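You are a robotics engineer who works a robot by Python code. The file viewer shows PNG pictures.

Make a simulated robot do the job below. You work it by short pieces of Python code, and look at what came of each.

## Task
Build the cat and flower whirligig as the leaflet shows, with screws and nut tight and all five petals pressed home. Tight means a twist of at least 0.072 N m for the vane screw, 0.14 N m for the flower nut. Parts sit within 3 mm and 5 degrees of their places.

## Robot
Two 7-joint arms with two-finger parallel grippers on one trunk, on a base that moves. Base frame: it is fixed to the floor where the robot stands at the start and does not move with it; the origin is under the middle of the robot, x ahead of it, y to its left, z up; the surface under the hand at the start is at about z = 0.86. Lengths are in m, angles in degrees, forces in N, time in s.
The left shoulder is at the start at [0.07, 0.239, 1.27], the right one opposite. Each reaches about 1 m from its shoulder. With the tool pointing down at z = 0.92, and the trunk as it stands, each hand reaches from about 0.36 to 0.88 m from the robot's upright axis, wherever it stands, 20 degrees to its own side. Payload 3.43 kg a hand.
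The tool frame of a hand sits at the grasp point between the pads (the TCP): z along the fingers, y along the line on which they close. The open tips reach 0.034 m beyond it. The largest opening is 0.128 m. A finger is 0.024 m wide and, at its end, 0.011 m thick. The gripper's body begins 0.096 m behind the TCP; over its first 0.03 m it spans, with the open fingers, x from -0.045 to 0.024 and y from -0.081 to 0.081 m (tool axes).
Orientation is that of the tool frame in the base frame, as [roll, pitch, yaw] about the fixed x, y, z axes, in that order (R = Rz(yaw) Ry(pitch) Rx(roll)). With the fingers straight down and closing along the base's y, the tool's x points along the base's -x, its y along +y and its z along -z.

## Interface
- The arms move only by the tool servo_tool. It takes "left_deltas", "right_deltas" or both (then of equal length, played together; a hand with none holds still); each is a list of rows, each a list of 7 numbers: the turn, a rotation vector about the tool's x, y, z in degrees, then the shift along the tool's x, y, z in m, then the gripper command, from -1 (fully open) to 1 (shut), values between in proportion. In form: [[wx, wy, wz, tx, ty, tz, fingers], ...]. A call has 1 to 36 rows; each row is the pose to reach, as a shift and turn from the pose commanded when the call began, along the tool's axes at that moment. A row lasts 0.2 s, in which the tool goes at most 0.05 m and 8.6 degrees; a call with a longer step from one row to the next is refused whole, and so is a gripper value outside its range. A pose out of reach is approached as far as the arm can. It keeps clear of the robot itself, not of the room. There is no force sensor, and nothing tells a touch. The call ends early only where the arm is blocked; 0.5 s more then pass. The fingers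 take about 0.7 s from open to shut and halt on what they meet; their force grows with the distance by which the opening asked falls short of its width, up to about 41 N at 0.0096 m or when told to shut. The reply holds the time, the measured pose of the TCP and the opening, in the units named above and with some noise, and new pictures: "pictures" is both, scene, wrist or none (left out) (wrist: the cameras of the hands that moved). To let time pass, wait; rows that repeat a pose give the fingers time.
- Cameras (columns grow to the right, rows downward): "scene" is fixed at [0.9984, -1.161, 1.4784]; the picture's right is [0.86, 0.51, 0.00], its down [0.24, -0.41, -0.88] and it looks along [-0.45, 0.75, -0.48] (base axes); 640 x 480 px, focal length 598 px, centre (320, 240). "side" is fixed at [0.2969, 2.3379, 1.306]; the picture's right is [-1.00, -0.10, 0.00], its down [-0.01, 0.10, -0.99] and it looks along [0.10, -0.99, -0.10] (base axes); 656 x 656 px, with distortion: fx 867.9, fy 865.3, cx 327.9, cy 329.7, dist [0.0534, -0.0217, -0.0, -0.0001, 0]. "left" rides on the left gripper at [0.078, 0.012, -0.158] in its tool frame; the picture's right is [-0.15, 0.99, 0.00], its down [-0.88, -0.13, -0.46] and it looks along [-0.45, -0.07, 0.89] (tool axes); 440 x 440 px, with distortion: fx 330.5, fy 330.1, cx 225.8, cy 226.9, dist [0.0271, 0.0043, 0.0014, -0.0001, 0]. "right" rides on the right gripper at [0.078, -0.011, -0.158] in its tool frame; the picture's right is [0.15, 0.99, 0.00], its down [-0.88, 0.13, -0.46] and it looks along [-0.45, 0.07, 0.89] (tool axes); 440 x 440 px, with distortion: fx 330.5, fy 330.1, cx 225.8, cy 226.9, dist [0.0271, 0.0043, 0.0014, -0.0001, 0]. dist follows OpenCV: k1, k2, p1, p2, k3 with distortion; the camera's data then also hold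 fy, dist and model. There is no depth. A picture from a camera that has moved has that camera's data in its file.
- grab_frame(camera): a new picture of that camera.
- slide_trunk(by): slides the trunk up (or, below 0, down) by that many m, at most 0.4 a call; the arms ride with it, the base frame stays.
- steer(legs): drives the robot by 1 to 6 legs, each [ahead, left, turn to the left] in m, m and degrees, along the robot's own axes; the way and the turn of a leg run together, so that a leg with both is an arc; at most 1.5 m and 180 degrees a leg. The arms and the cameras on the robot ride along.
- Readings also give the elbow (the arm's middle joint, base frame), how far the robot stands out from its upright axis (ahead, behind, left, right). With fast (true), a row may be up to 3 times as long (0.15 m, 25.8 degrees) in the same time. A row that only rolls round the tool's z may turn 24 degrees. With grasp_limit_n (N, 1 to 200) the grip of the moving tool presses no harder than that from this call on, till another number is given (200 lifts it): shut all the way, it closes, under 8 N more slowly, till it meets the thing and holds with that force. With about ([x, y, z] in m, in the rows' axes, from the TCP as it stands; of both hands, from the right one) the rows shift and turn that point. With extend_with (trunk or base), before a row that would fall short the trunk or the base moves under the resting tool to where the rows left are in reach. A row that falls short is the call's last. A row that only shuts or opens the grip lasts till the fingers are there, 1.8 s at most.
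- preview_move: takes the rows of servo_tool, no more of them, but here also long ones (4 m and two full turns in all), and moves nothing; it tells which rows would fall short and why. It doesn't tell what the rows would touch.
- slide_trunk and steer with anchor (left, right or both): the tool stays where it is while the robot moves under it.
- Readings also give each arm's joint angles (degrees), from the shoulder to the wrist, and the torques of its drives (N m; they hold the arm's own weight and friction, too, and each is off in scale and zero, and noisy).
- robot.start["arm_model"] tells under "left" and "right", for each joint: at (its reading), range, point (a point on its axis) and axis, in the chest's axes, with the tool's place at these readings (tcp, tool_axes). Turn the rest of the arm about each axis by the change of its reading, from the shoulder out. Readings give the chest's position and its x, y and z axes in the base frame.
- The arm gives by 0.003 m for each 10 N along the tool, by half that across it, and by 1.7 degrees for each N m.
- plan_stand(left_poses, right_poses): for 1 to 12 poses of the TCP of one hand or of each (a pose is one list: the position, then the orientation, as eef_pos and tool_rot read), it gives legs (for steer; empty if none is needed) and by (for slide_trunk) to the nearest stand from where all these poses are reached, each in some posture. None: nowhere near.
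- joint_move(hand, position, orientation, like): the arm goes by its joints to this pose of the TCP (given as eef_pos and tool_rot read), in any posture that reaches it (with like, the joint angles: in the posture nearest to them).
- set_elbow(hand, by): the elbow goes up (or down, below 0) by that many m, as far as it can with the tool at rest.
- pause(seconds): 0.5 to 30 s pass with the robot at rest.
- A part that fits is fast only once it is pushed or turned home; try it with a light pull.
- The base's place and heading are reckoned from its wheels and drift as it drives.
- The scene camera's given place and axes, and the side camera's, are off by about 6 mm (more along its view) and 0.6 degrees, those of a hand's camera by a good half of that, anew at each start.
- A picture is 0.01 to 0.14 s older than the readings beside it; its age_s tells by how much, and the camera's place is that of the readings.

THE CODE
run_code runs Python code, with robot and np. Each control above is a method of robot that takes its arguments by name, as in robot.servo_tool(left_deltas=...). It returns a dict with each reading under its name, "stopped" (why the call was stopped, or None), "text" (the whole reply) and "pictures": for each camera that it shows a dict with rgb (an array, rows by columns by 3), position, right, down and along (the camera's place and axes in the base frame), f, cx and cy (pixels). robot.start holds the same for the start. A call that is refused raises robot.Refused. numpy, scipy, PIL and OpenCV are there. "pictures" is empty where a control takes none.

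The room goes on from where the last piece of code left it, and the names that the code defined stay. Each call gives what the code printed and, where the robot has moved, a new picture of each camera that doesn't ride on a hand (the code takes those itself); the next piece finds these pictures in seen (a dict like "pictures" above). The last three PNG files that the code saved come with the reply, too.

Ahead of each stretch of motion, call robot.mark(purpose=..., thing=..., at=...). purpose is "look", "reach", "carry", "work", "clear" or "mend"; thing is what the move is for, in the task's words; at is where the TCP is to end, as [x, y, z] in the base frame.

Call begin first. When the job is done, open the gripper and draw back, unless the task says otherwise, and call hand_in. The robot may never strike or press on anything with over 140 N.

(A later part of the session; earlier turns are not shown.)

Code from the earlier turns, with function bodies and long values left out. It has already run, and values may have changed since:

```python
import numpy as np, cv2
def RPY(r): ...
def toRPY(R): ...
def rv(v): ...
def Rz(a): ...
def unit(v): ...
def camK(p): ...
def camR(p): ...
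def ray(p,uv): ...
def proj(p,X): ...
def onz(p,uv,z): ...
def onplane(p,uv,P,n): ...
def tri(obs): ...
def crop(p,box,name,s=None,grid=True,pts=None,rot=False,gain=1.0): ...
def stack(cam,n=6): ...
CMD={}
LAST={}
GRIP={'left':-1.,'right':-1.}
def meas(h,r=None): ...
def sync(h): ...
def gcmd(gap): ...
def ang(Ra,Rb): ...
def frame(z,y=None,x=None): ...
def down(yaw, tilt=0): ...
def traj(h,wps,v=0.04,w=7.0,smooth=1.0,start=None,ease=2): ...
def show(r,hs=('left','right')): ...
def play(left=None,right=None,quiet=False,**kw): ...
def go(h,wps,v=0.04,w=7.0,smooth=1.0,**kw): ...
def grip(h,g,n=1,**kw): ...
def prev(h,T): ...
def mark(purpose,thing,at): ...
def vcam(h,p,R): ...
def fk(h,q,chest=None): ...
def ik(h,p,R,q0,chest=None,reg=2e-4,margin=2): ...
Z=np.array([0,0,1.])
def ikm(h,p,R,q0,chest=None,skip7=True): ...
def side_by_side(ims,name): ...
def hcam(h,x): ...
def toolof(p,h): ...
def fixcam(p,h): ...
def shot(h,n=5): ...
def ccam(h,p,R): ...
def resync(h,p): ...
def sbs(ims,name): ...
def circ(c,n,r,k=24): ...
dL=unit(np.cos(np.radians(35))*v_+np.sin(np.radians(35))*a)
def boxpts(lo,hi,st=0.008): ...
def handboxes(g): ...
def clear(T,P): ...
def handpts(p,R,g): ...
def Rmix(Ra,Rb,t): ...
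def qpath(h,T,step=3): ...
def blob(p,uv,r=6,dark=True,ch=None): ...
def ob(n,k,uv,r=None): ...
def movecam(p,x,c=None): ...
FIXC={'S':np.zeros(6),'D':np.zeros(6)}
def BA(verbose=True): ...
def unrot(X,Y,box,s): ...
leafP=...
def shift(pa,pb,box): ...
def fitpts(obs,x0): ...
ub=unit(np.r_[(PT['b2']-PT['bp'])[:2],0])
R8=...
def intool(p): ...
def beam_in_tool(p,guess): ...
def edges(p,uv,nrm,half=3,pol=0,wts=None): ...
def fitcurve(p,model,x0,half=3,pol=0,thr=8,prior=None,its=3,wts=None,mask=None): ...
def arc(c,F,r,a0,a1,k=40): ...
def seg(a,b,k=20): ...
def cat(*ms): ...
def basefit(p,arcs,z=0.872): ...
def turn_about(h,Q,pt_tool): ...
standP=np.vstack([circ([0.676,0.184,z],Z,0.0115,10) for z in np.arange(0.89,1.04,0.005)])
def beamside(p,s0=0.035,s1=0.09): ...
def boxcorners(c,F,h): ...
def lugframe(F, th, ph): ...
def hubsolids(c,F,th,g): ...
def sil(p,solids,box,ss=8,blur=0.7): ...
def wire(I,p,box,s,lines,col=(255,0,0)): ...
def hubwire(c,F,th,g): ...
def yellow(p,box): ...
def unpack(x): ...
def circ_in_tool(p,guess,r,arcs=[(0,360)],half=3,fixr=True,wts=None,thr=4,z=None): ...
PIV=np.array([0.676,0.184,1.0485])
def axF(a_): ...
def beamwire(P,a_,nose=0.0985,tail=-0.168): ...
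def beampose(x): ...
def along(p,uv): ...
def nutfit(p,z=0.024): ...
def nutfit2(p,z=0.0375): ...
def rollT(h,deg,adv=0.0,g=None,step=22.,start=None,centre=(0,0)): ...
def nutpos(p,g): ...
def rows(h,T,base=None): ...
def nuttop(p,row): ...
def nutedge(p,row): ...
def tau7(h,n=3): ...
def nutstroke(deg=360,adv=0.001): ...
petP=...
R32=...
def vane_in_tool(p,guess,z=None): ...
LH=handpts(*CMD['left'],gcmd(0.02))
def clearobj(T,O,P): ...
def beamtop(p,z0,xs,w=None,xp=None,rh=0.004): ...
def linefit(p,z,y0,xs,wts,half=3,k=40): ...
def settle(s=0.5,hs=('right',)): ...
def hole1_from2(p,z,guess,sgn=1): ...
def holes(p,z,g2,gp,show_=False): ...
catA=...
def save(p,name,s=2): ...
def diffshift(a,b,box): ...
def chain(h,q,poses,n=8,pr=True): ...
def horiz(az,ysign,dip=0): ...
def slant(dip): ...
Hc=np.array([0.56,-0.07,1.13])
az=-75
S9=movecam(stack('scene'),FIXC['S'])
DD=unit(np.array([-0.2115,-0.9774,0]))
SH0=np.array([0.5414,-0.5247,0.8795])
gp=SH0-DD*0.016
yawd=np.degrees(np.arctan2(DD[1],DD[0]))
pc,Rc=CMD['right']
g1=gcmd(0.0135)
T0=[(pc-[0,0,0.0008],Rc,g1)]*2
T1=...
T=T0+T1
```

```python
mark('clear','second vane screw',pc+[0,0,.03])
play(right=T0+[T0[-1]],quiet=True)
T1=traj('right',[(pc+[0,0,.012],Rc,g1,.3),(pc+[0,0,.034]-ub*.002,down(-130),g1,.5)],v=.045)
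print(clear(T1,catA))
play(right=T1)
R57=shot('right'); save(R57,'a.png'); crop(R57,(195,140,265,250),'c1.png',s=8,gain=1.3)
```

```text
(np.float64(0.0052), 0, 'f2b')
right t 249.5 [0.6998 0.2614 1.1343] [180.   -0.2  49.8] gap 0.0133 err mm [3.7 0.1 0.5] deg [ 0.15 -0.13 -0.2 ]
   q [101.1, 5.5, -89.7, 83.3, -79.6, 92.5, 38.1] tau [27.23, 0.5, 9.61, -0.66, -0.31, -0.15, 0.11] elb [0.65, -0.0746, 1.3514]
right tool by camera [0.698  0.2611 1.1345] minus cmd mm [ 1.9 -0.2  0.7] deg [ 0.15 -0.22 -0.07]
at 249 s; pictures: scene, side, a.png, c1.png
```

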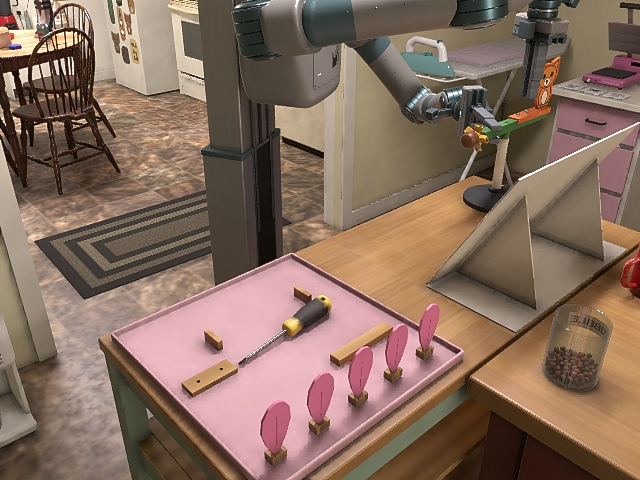

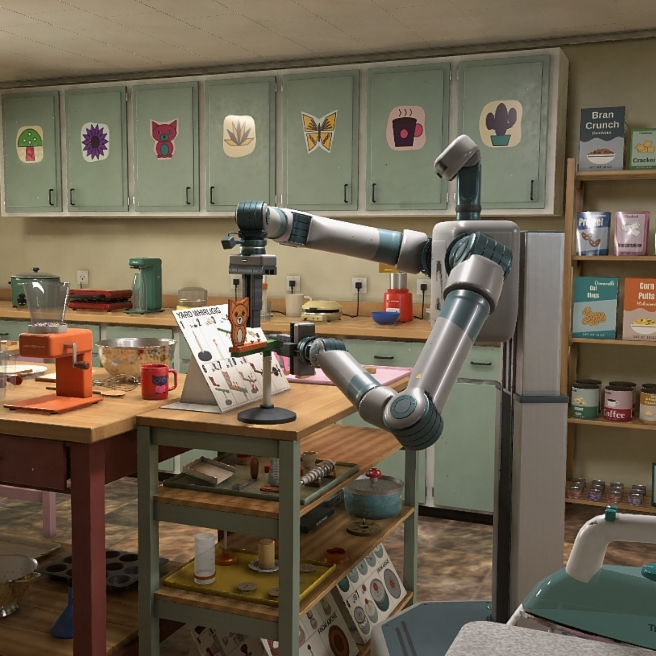

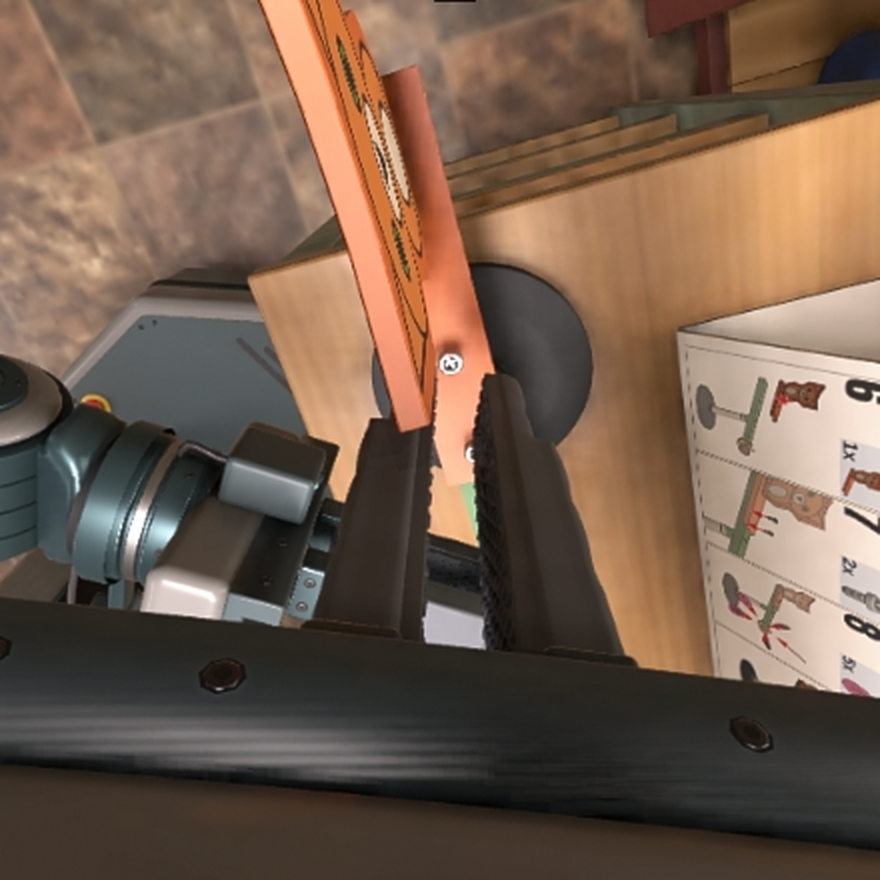

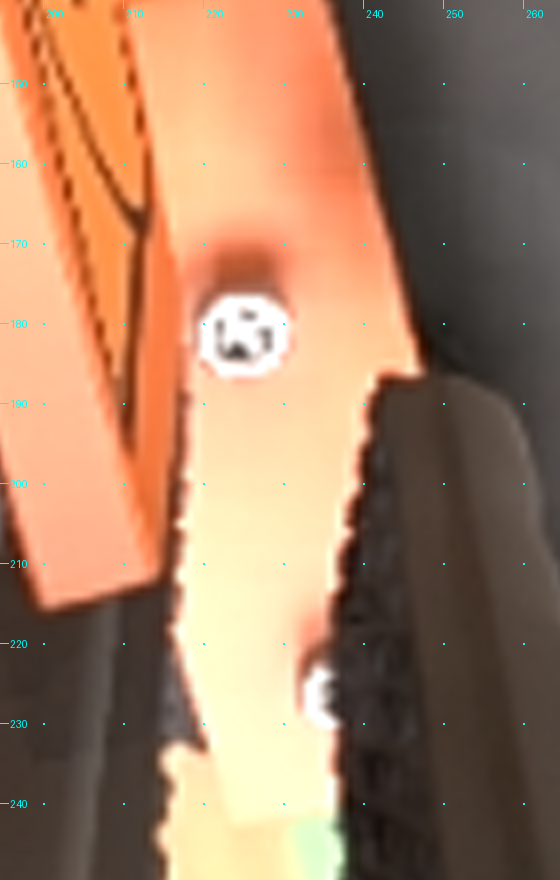

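```python
print('head2',onz(R57,(225.0,181.4),1.069))
T=traj('right',[(pc+[0,0,.06]-ub*.015,down(-120),g1,.8),(pc+[0,0,.10]-ub*.08,down(-112),gcmd(.02)),(np.array([0.62,-0.08,1.20]),down(-106),gcmd(.035)),(gp+[0.01,0.04,.14],down(yawd),gcmd(.055)),(gp+[0,0,.06],down(yawd),gcmd(.055),.6)],v=.045)
print(len(T), clear(T,catA), clear(T,LH), clear(T,leafP), clear(T,petP))
mark('reach','screwdriver',gp)
play(right=T)
R58=shot('right'); save(R58,'a.png')
```

```text
head2 [0.6984 0.2642 1.069 ]
25 (np.float64(0.0094), 0, 'f2b') (np.float64(0.0377), 2, 'f2') (np.float64(0.1548), 15, 'f1') (np.float64(0.1346), 24, 'body')
right t 255.7 [ 0.5465 -0.5074  0.9628] [179.9  -0.2  77.6] gap 0.0543 err mm [ 1.7  1.7 -0.7] deg [ 0.17 -0.14 -0.19]
   q [87.5, 106.1, -99.7, 112.2, -94.0, 78.2, -61.3] tau [2.38, 0.92, 9.62, 1.33, -0.32, -0.04, 0.1] elb [0.2167, -0.5692, 1.2669]
right tool by camera [ 0.546  -0.5097  0.963 ] minus cmd mm [ 1.2 -0.6 -0.5] deg [ 0.13 -0.15 -0.06]
at 256 s; pictures: scene, side, a.png
```

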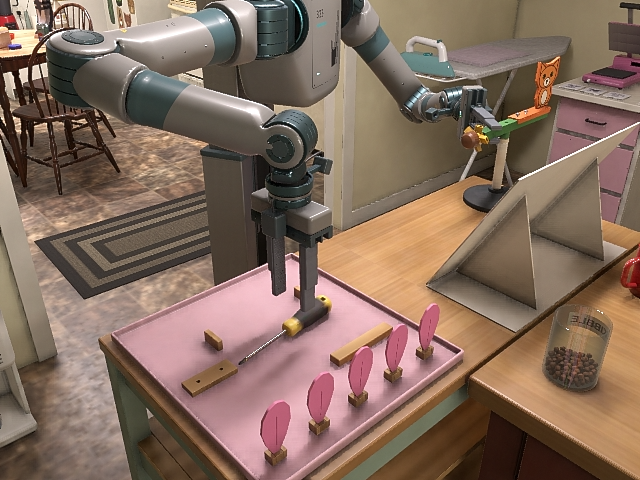

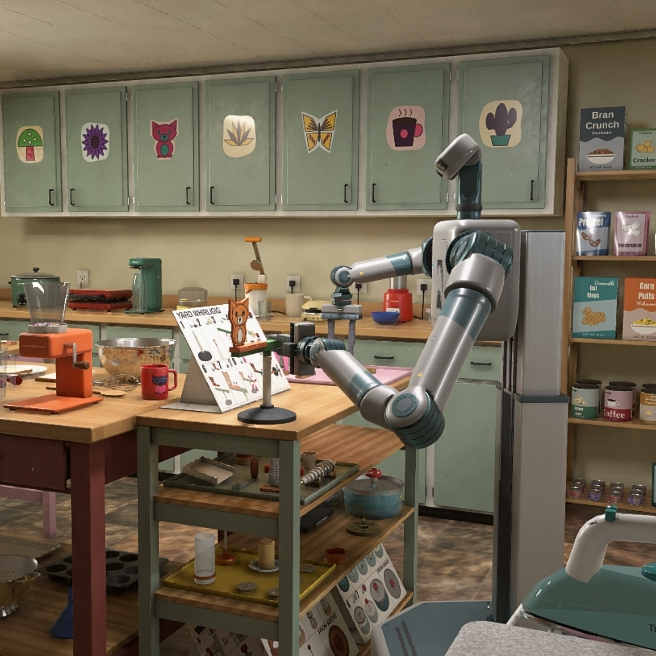

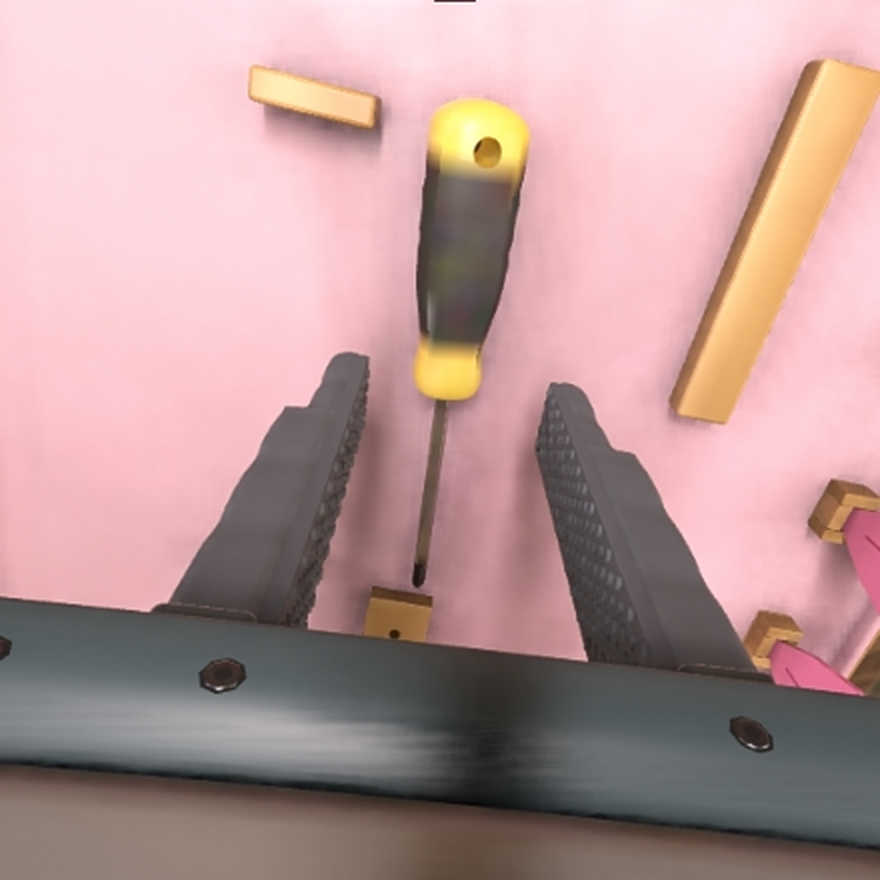

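```python
t=intool(R58)
print('tip',tri([(R58,(208.7,293)),(S9,(238,363.8))]))
print('shaft start',tri([(R58,(221,198)),(R32,(110.2,175)),(R8,(304.8,166)),(S9,(285.5,329.5))]))
for nm,uv,z in (('butt',(240,49.5),0.882),('mid L',(209,130),0.881),('mid R',(255,130),0.881),('butt L',(214,66),0.882),('butt R',(264.5,70),0.882),('neck L',(210.5,170),.880),('neck R',(241,175),.880),('collar L',(207.5,187),.88),('collar R',(240,190),.88),('shaft',(221,198),0.88),('tip',(208.7,293),0.876)):
    X=onz(R58,uv,z); print(nm,X,R58['tR'].T@(X-R58['tp']))
crop(R58,(190,250,230,305),'c1.png',s=16)
```

```text
tip (array([ 0.5216, -0.6233,  0.8721]), [[-0.4, 0.3], [0.3, 0.1]])
shaft start (array([ 0.5412, -0.525 ,  0.8798]), [[0.8, -1.5], [-2.2, 0.8], [1.6, 0.1], [-0.2, 0.5]])
butt [ 0.5598 -0.4262  0.882 ] [ 0.0843 -0.0045  0.0812]
mid L [ 0.5359 -0.4741  0.881 ] [ 0.0324 -0.0176  0.0821]
mid R [ 0.5681 -0.4763  0.881 ] [0.0371 0.0143 0.0821]
butt L [ 0.5427 -0.4343  0.882 ] [ 0.0727 -0.0194  0.0812]
butt R [ 0.575  -0.4388  0.882 ] [0.0752 0.0131 0.0812]
neck L [ 0.5343 -0.5033  0.88  ] [ 0.0035 -0.0129  0.083 ]
neck R [ 0.5569 -0.5087  0.88  ] [0.0031 0.0102 0.083 ]
collar L [ 0.5309 -0.5165  0.88  ] [-0.0101 -0.0135  0.083 ]
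collar R [ 0.5556 -0.5206  0.88  ] [-0.0088  0.0115  0.083 ]
shaft [ 0.5405 -0.5262  0.88  ] [-0.0175 -0.002   0.083 ]
tip [ 0.5225 -0.62    0.876 ] [-0.113   0.0003  0.0867]
at 256 s; pictures: c1.png
```

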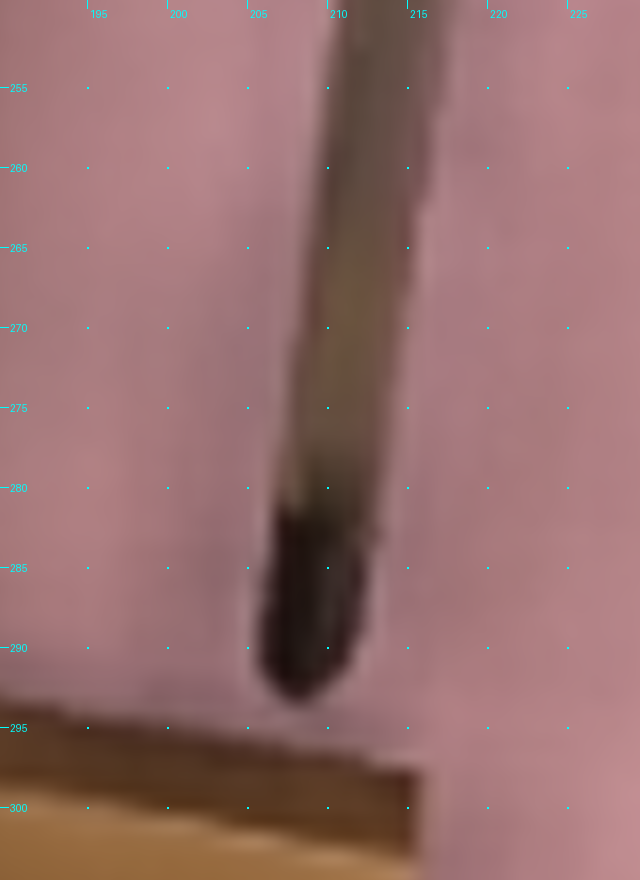

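```python
pc,Rc=CMD['right']
Rg=Rc@Rz(-1.1); pg=pc+Rc@np.array([-0.001,-0.0012,0]); pg[2]=0.9035
DRV_HOME=(pg.copy(),Rg.copy())
mark('reach','screwdriver',pg)
go('right',[(pg+[0,0,.02],Rg,gcmd(.045),.7),(pg,Rg,gcmd(.04),.4)])
grip('right',1,grasp_limit_n=25)
R59=shot('right'); save(R59,'a.png')
```

```text
right t 257.8 [ 0.5445 -0.5089  0.9035] [-179.7   -0.2   78.8] gap 0.0404 err mm [1.1 0.9 0. ] deg [ 0.25  0.26 -0.09]
   q [86.1, 103.6, -108.6, 109.5, -96.7, 68.6, -61.9] tau [3.54, 1.1, 9.98, 1.11, -0.16, 0.13, 0.01] elb [0.2335, -0.5679, 1.2665]
right t 258.9 [ 0.5447 -0.5087  0.904 ] [179.8  -0.4  78.8] gap 0.0267 err mm [1.3 1.1 0.5] deg [ 0.35 -0.27 -0.09]
   q [86.0, 103.9, -108.5, 109.8, -96.9, 68.1, -61.9] tau [2.84, 1.86, 9.18, 0.58, -0.22, 0.13, 0.03] elb [0.2326, -0.5698, 1.2646]
right tool by camera [ 0.5439 -0.5083  0.9023] minus cmd mm [ 0.5  1.5 -1.2] deg [ 0.34 -0.32  0.01]
at 259 s; pictures: scene, side, a.png
```

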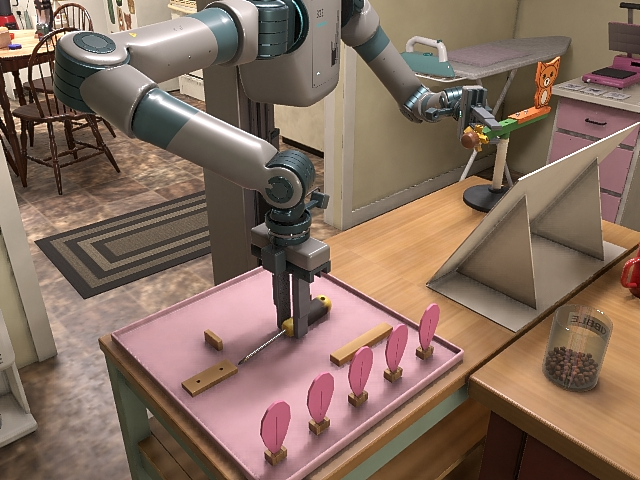

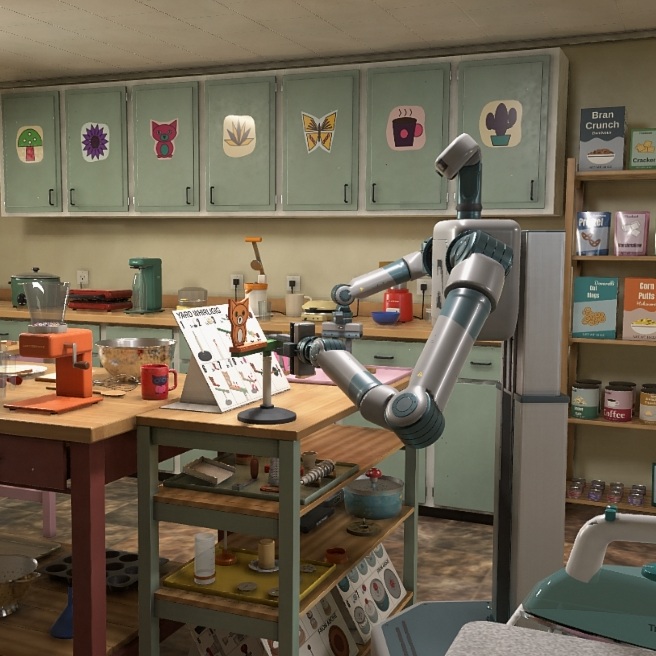

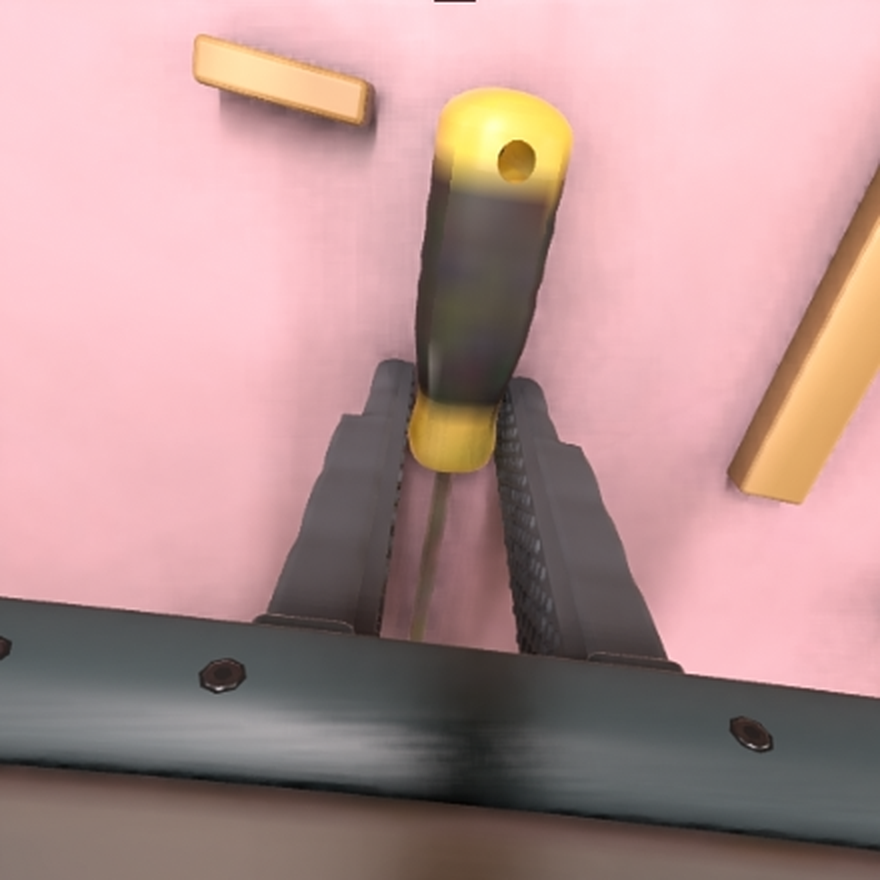

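```python
Hc=np.array([0.57,-0.08,1.135]); az=-75; RH=down(az)
dd=np.array([np.cos(np.radians(az)),np.sin(np.radians(az)),0])
RLh=horiz(az,-1,3.5)
neck=Hc+RH@np.array([0.001,0,0.0228])
pLpre=neck-RLh[:,2]*0.145
pg,Rg=CMD['right']
TR=traj('right',[(pg+[0,0,.025],Rg,1,.4),(pg+[0.005,0.05,.14],down(-98),1,.9),(np.array([0.565,-0.25,1.12]),down(-85),1),(Hc,RH,1,.7)],v=.04)
pl0,Rl0=CMD['left']
TL0=[(pl0,Rl0,gcmd(.04))]*3
GRIP['left']=gcmd(.04)
TL=TL0+traj('left',[(pl0-dL*.03,Rl0,gcmd(.04),.4),(pl0-dL*.075,Rl0,gcmd(.045),.7),(np.array([0.555,0.14,1.10]),horiz(-68,-1,2),gcmd(.055),.7),(pLpre,RLh,gcmd(.055),.5)],v=.04)
GRIP['left']=1
n=max(len(TR),len(TL)); TL=[(pl0,Rl0,1)]*(n-len(TL))+TL; TR=TR+[TR[-1]]*(n-len(TR))
print(n,len(TL),pLpre)
ubn=unit(ub); vb=np.array([ubn[1],-ubn[0],0])
beamP=np.array([PIV+ubn*s+vb*y+Z*z for s in np.arange(-0.0985,0.19,0.006) for y in (-0.0112,0.0112) for z in (-0.011,0.0085)])
hubP=np.vstack([circ(PIV-ubn*s,ubn,r_,16) for s,r_ in ((0.107,0.03),(0.127,0.03),(0.14,0.021),(0.152,0.015))])
print(clear(TL[n-len(TL)+8:],hubP),clear(TL,standP),clear(TL,catA),clear(TR,hubP),clear(TR,petP),clear(TR,leafP))
print(robot.preview_move(left_deltas=rows('left',TL),right_deltas=rows('right',TR))['text'])
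print([round(x[2],2) for x in TL])
```

```text
20 20 [0.5323 0.0608 1.1211]
(np.float64(0.0445), 5, 'f1') (np.float64(0.0206), 6, 'f1b') (np.float64(0.0846), 0, 'body') (np.float64(0.1217), 19, 'f1') (np.float64(0.1055), 0, 'body') (np.float64(0.1884), 9, 'body')
every row is in reach
[1, 1, 0.38, 0.38, 0.38, 0.38, 0.38, 0.37, 0.35, 0.31, 0.27, 0.22, 0.18, 0.15, 0.14, 0.14, 0.14, 0.14, 0.14, 0.14]
at 259 s; pictures: scene, side
```

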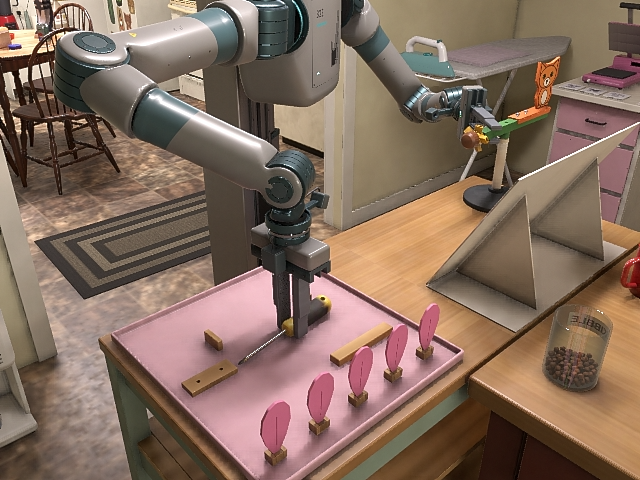

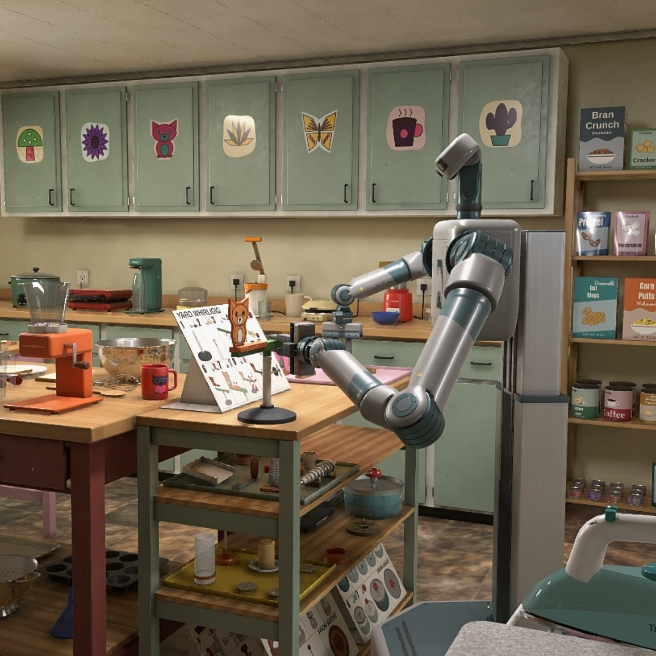

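```python
pLg=neck-RLh[:,2]*0.056
TLx=TL+[(pLpre+(pLg-pLpre)*s,RLh,gcmd(.055)) for s in (.33,.66,1)]; TRx=TR+[TR[-1]]*3
tx=robot.preview_move(left_deltas=rows('left',TLx),right_deltas=rows('right',TRx))['text']; print(tx)
if 'every row' in tx:
    mark('carry','screwdriver',Hc)
    play(left=TL,right=TR)
    R60=shot('right'); L31=shot('left'); save(R60,'a.png'); save(L31,'b.png')
```

```text
every row is in reach
left t 264.3 [0.5318 0.0609 1.1226] [ -93.5    0.  -164.9] gap 0.0543 err mm [-0.5  0.1  1.5] deg [0.  0.  0.1]
   q [46.1, 35.0, -66.3, 137.8, -129.6, 25.5, -79.5] tau [21.53, 3.53, 9.08, 4.58, 0.13, -1.13, 0.33] elb [0.3814, 0.5975, 1.0268]
right t 264.3 [ 0.5703 -0.08    1.136 ] [180.   -0.1 104.9] gap 0.0267 err mm [0.3 0.  1. ] deg [ 0.1   0.03 -0.1 ]
   q [99.1, 54.0, -81.1, 136.7, -74.6, 96.9, -10.9] tau [18.24, -2.09, 8.56, -1.1, -0.24, -0.09, 0.02] elb [0.5589, -0.4137, 1.3241]
right tool by camera [ 0.57   -0.0794  1.1353] minus cmd mm [0.  0.6 0.3] deg [ 0.34  0.01 -0.05]
left tool by camera [0.5305 0.0619 1.1242] minus cmd mm [-1.8  1.1  3.2] deg [-0.1   0.06  0.05]
at 264 s; pictures: scene, side, a.png, b.png
```

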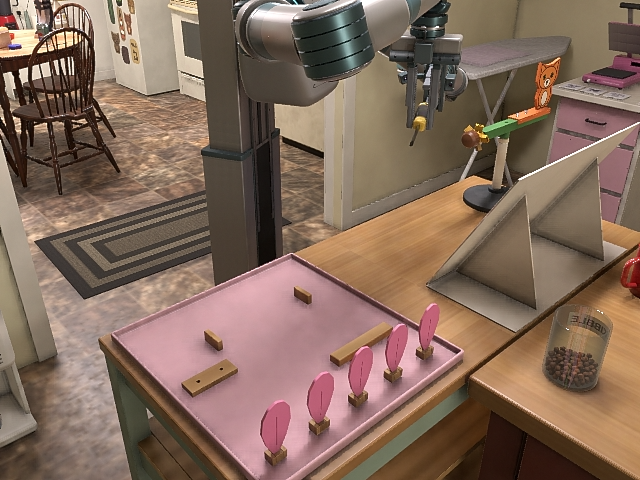

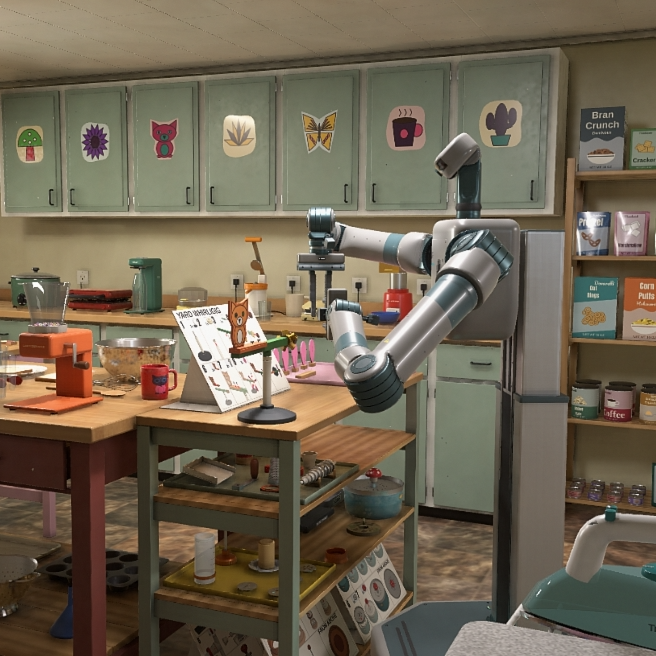

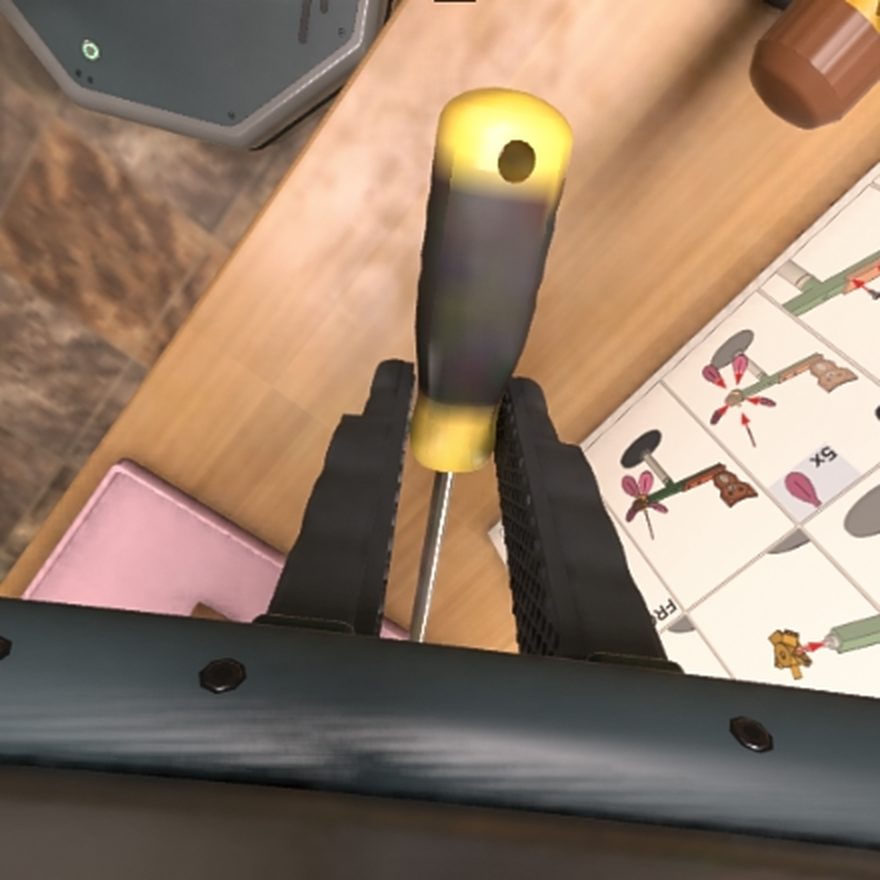

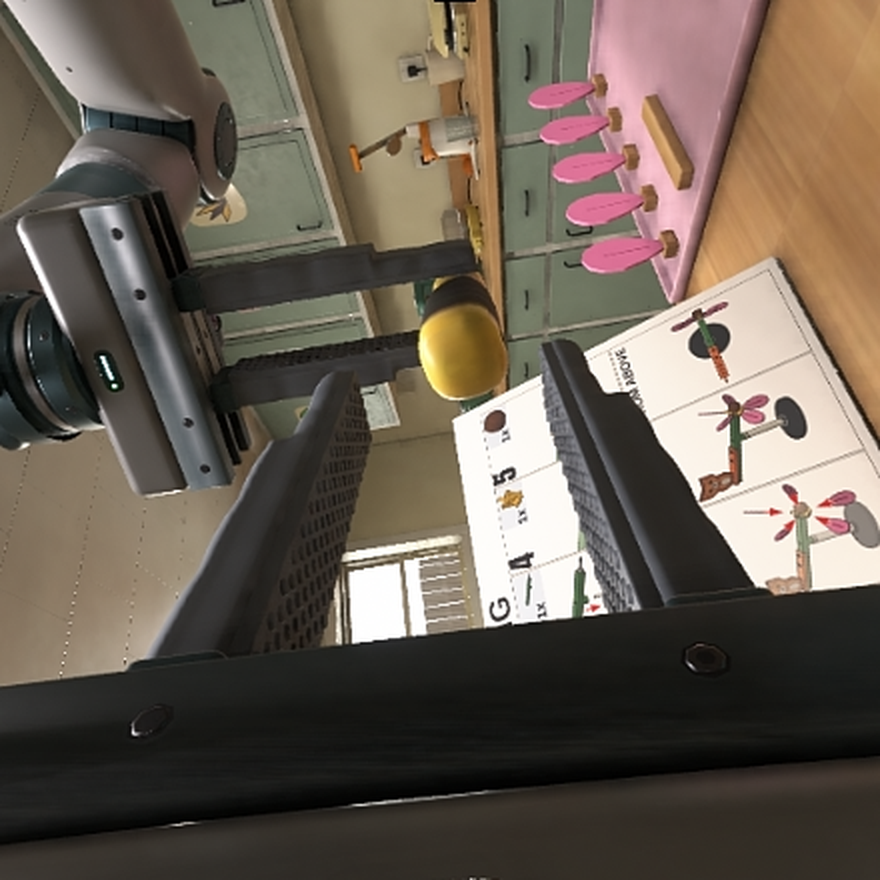

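```python
S10=movecam(stack('scene'),FIXC['S'])
t=intool(R60)
def sil_edges(p,row,x0,x1):
    im=p['rgb'][int(row)-1:int(row)+2].mean(0); g=np.linalg.norm(np.diff(im,axis=0),axis=1)
    out=[]
    for x in (x0,x1):
        i=np.arange(int(x)-3,int(x)+4); w=g[i]**2; out.append((w*(i+.5)).sum()/w.sum())
    return out
def axis_y(t,row,xl,xr,zax):
    e=sil_edges(t,row,xl,xr); d=unit(ray(t,(e[0],row))[1] if isinstance(ray(t,(e[0],row)),tuple) else ray(t,(e[0],row)))
    d2=unit(ray(t,(e[1],row))[1] if isinstance(ray(t,(e[1],row)),tuple) else ray(t,(e[1],row)))
    m=unit(d+d2); s=(zax-t['position'][2])/m[2]; X=t['position']+m*s
    return np.round(e,1),X,round(s*np.linalg.norm(d-d2),4)
for row,xl,xr,zax in ((68,218,286,0.020),(90,215,281,0.0205),(120,211,274,0.021),(150,208,268,0.0215),(220,205.5,247.5,0.023),(245,215.5,224,0.0245),(280,210.5,219,0.026),(312,206.5,214,0.029)):
    print(row,axis_y(t,row,xl,xr,zax))
tl_=intool(L31)
print('butt centre in left tool', onplane(tl_,(231,178),[0,0,0.070],Z))
crop(L31,(195,120,275,210),'a.png',s=10); crop(S10,(395,90,445,165),'b.png',s=12)
pR_,RR_=R60['tp'],R60['tR']
for nm,X in (('butt',[0.075,0,0.020]),('neck',[0,0,0.023]),('tip',[-0.116,0,0.031])):
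    W=pR_+RR_@np.array(X); print(nm,W,L31['tR'].T@(W-L31['tp']),proj(L31,W),proj(S10,W))
```

```text
68 (array([217.8, 285.5]), array([0.0758, 0.0001, 0.02  ]), np.float64(0.0321))
90 (array([215. , 280.9]), array([0.066 , 0.0002, 0.0205]), np.float64(0.0323))
120 (array([211.4, 275. ]), array([0.0516, 0.0003, 0.021 ]), np.float64(0.0325))
150 (array([207.9, 267.6]), array([0.0358, 0.0002, 0.0215]), np.float64(0.032))
220 (array([204.4, 247.1]), array([-0.0072,  0.0002,  0.023 ]), np.float64(0.0256))
245 (array([215.7, 222.8]), array([-0.0258, -0.0012,  0.0245]), np.float64(0.0045))
280 (array([210.5, 217. ]), array([-0.054, -0.001,  0.026]), np.float64(0.0044))
312 (array([206.4, 212.6]), array([-0.0844, -0.0001,  0.029 ]), np.float64(0.0044))
butt centre in left tool [-0.0011  0.0035  0.07  ]
butt [ 0.5507 -0.0068  1.1157] [-0.0017  0.0042  0.0719] [[232.1189 177.7303]] [[425.9349 109.1141]]
neck [ 0.57   -0.0793  1.1123] [-0.0015  0.0032  0.147 ] [[229.4202 151.5216]] [[420.9048 121.2577]]
tip [ 0.5999 -0.1913  1.1036] [-0.0014  0.0049  0.2633] [[229.7054 127.523 ]] [[411.8625 144.5339]]
at 264 s; pictures: a.png, b.png
```

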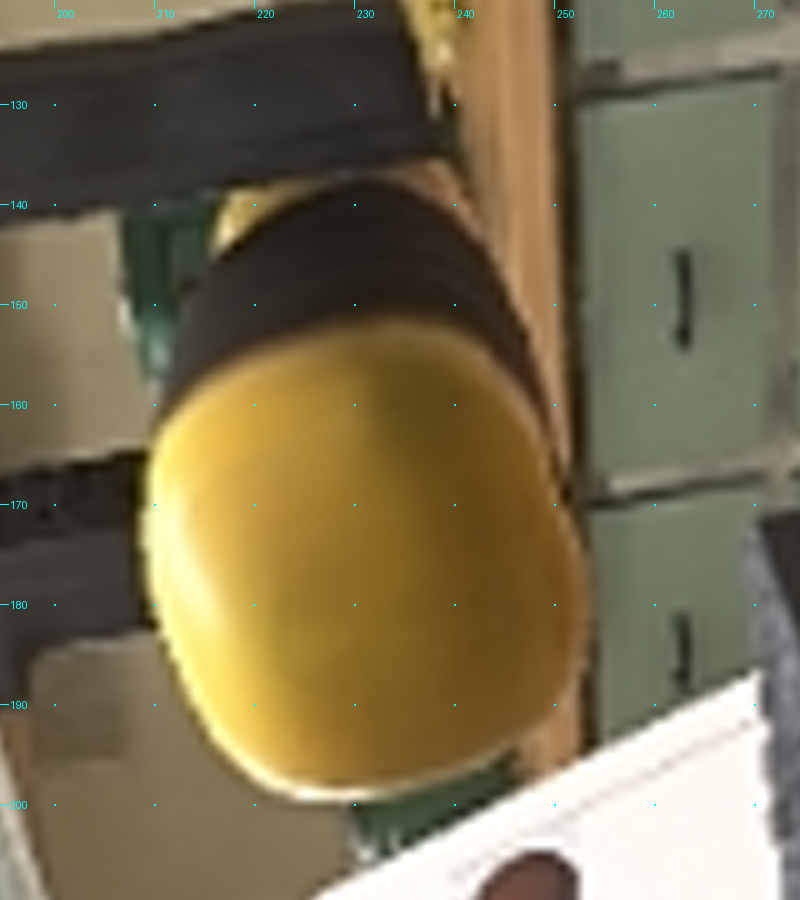

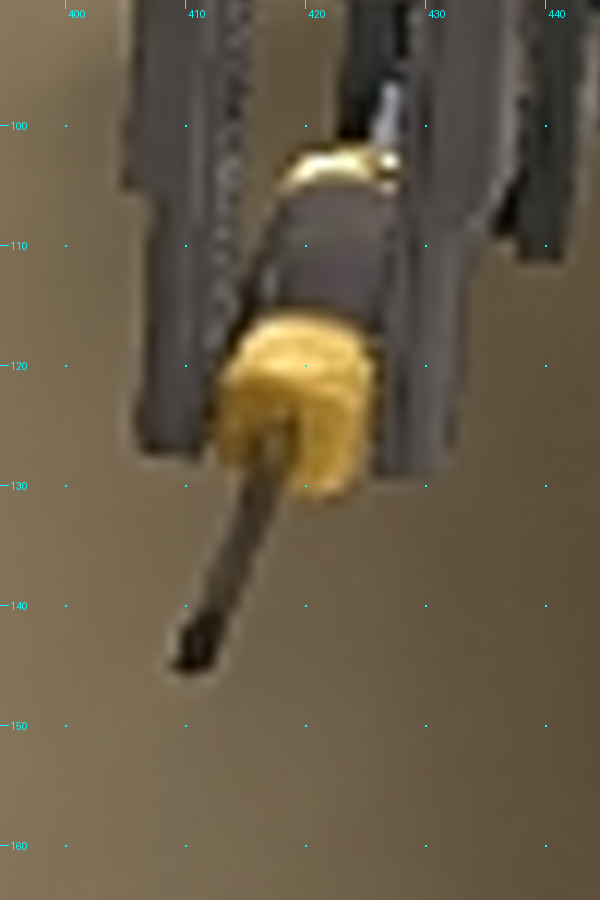

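```python
pl,Rl=CMD['left']
Rlg=Rl@rv([np.radians(-0.3),0,0])@Rz(-8)
pLg=pl+Rl@np.array([-0.0012,0.0034,0.0905])
mark('reach','screwdriver',pLg)
go('left',[(pl+Rl@np.array([-0.0012,0.003,0.03]),Rlg,gcmd(.052),.6),(pLg,Rlg,gcmd(.046),.4)])
R61=shot('right'); L32=shot('left'); save(R61,'a.png'); save(L32,'b.png')
```

```text
left t 267.1 [ 0.5557 -0.0258  1.1127] [ -93.7   -7.8 -164.4] gap 0.0459 err mm [-1.1  0.2  0.6] deg [ 0.2  -0.14  0.09]
   q [42.5, 19.4, -64.6, 129.9, -135.1, 34.0, -73.1] tau [22.02, -1.44, 9.22, 5.22, 0.03, -1.1, 0.33] elb [0.4143, 0.4986, 0.9766]
right tool by camera [ 0.57   -0.0798  1.1351] minus cmd mm [-0.   0.2  0.1] deg [ 0.35  0.03 -0.05]
left tool by camera [ 0.5558 -0.0257  1.1129] minus cmd mm [-0.9  0.3  0.8] deg [ 0.22 -0.08  0.08]
at 267 s; pictures: scene, side, a.png, b.png
```

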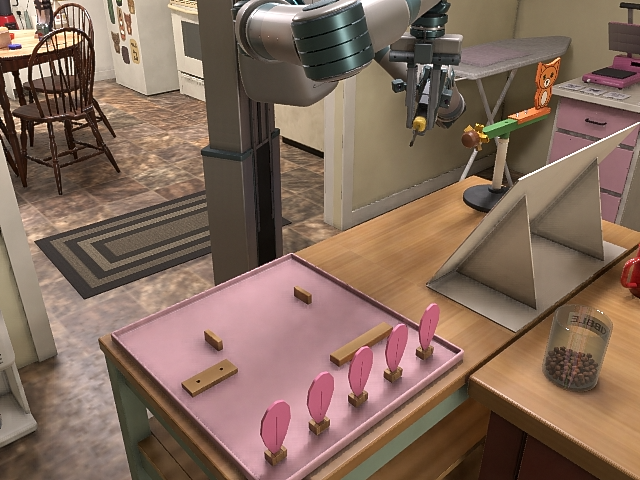

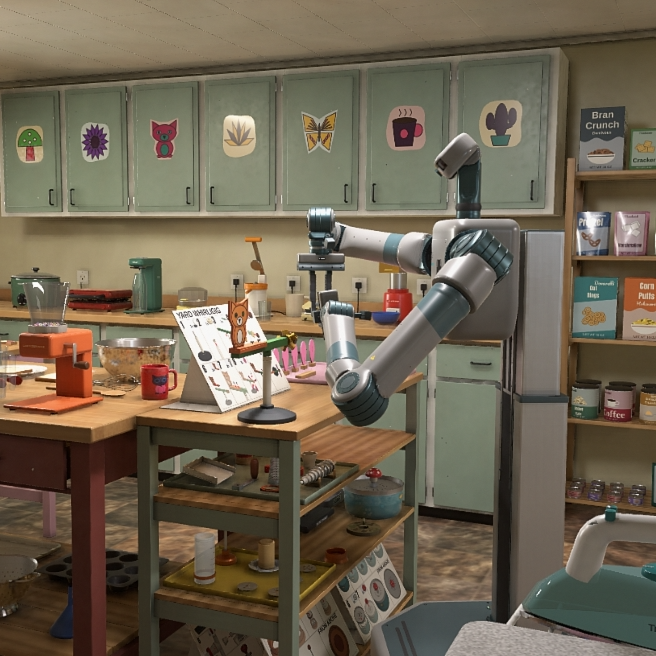

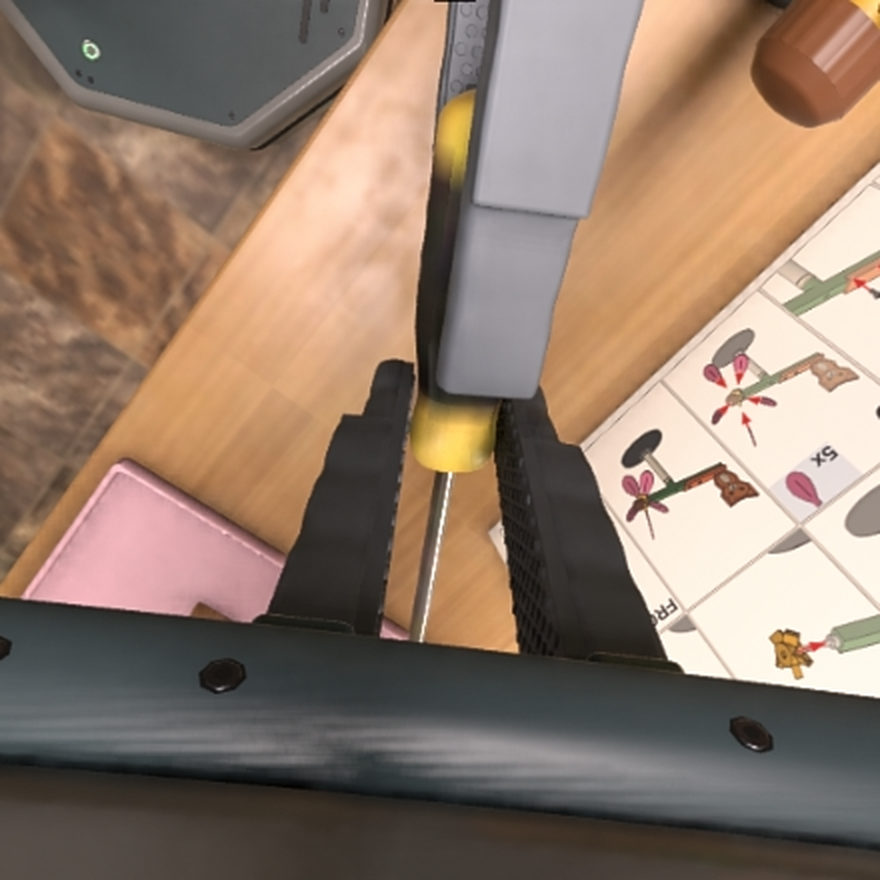

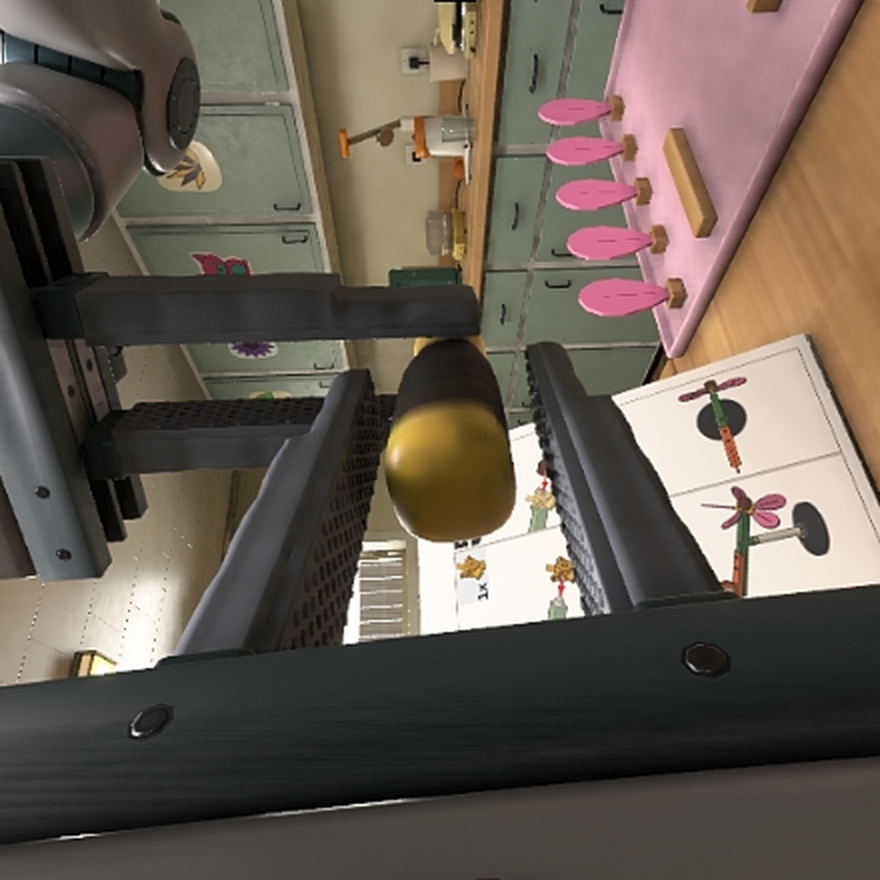

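```python
grip('left',1,grasp_limit_n=40)
HAND_L=(CMD['left'][0].copy(),CMD['left'][1].copy()); HAND_R=(CMD['right'][0].copy(),CMD['right'][1].copy())
L33=shot('left'); R62=shot('right')
if LAST['r']['left_finger_gap']>0.025:
    mark('clear','screwdriver',CMD['right'][0]+[0,0,.05])
    grip('right',gcmd(.05))
    L34=shot('left'); R63=shot('right'); save(R63,'a.png'); save(L34,'b.png')
```

```text
left t 267.8 [ 0.5557 -0.0259  1.1128] [ -93.6   -7.9 -164.2] gap 0.0288 err mm [-1.1  0.1  0.7] deg [ 0.08 -0.07  0.3 ]
   q [42.5, 19.4, -64.6, 129.9, -135.1, 34.0, -73.0] tau [21.81, -1.03, 8.74, 4.72, 0.05, -0.96, 0.35] elb [0.4143, 0.4986, 0.9766]
left tool by camera [ 0.5559 -0.0258  1.1131] minus cmd mm [-0.9  0.2  1. ] deg [ 0.2  -0.04  0.09]
right tool by camera [ 0.569  -0.0811  1.1352] minus cmd mm [-1.  -1.1  0.2] deg [0.22 0.12 0.1 ]
right t 268.4 [ 0.5708 -0.0805  1.1353] [-179.9   -0.2  104.9] gap 0.0498 err mm [ 0.8 -0.5  0.3] deg [ 0.17  0.15 -0.1 ]
   q [99.1, 54.1, -81.1, 136.7, -74.5, 96.9, -11.1] tau [17.63, -2.14, 7.42, -1.51, -0.22, 0.03, 0.03] elb [0.5557, -0.4162, 1.3216]
left tool by camera [ 0.5558 -0.0261  1.113 ] minus cmd mm [-1.  -0.1  0.8] deg [0.34 0.15 0.16]
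right tool by camera [ 0.57   -0.0822  1.1368] minus cmd mm [ 0.  -2.2  1.8] deg [0.34 0.19 0.12]
at 268 s; pictures: scene, side, a.png, b.png
```

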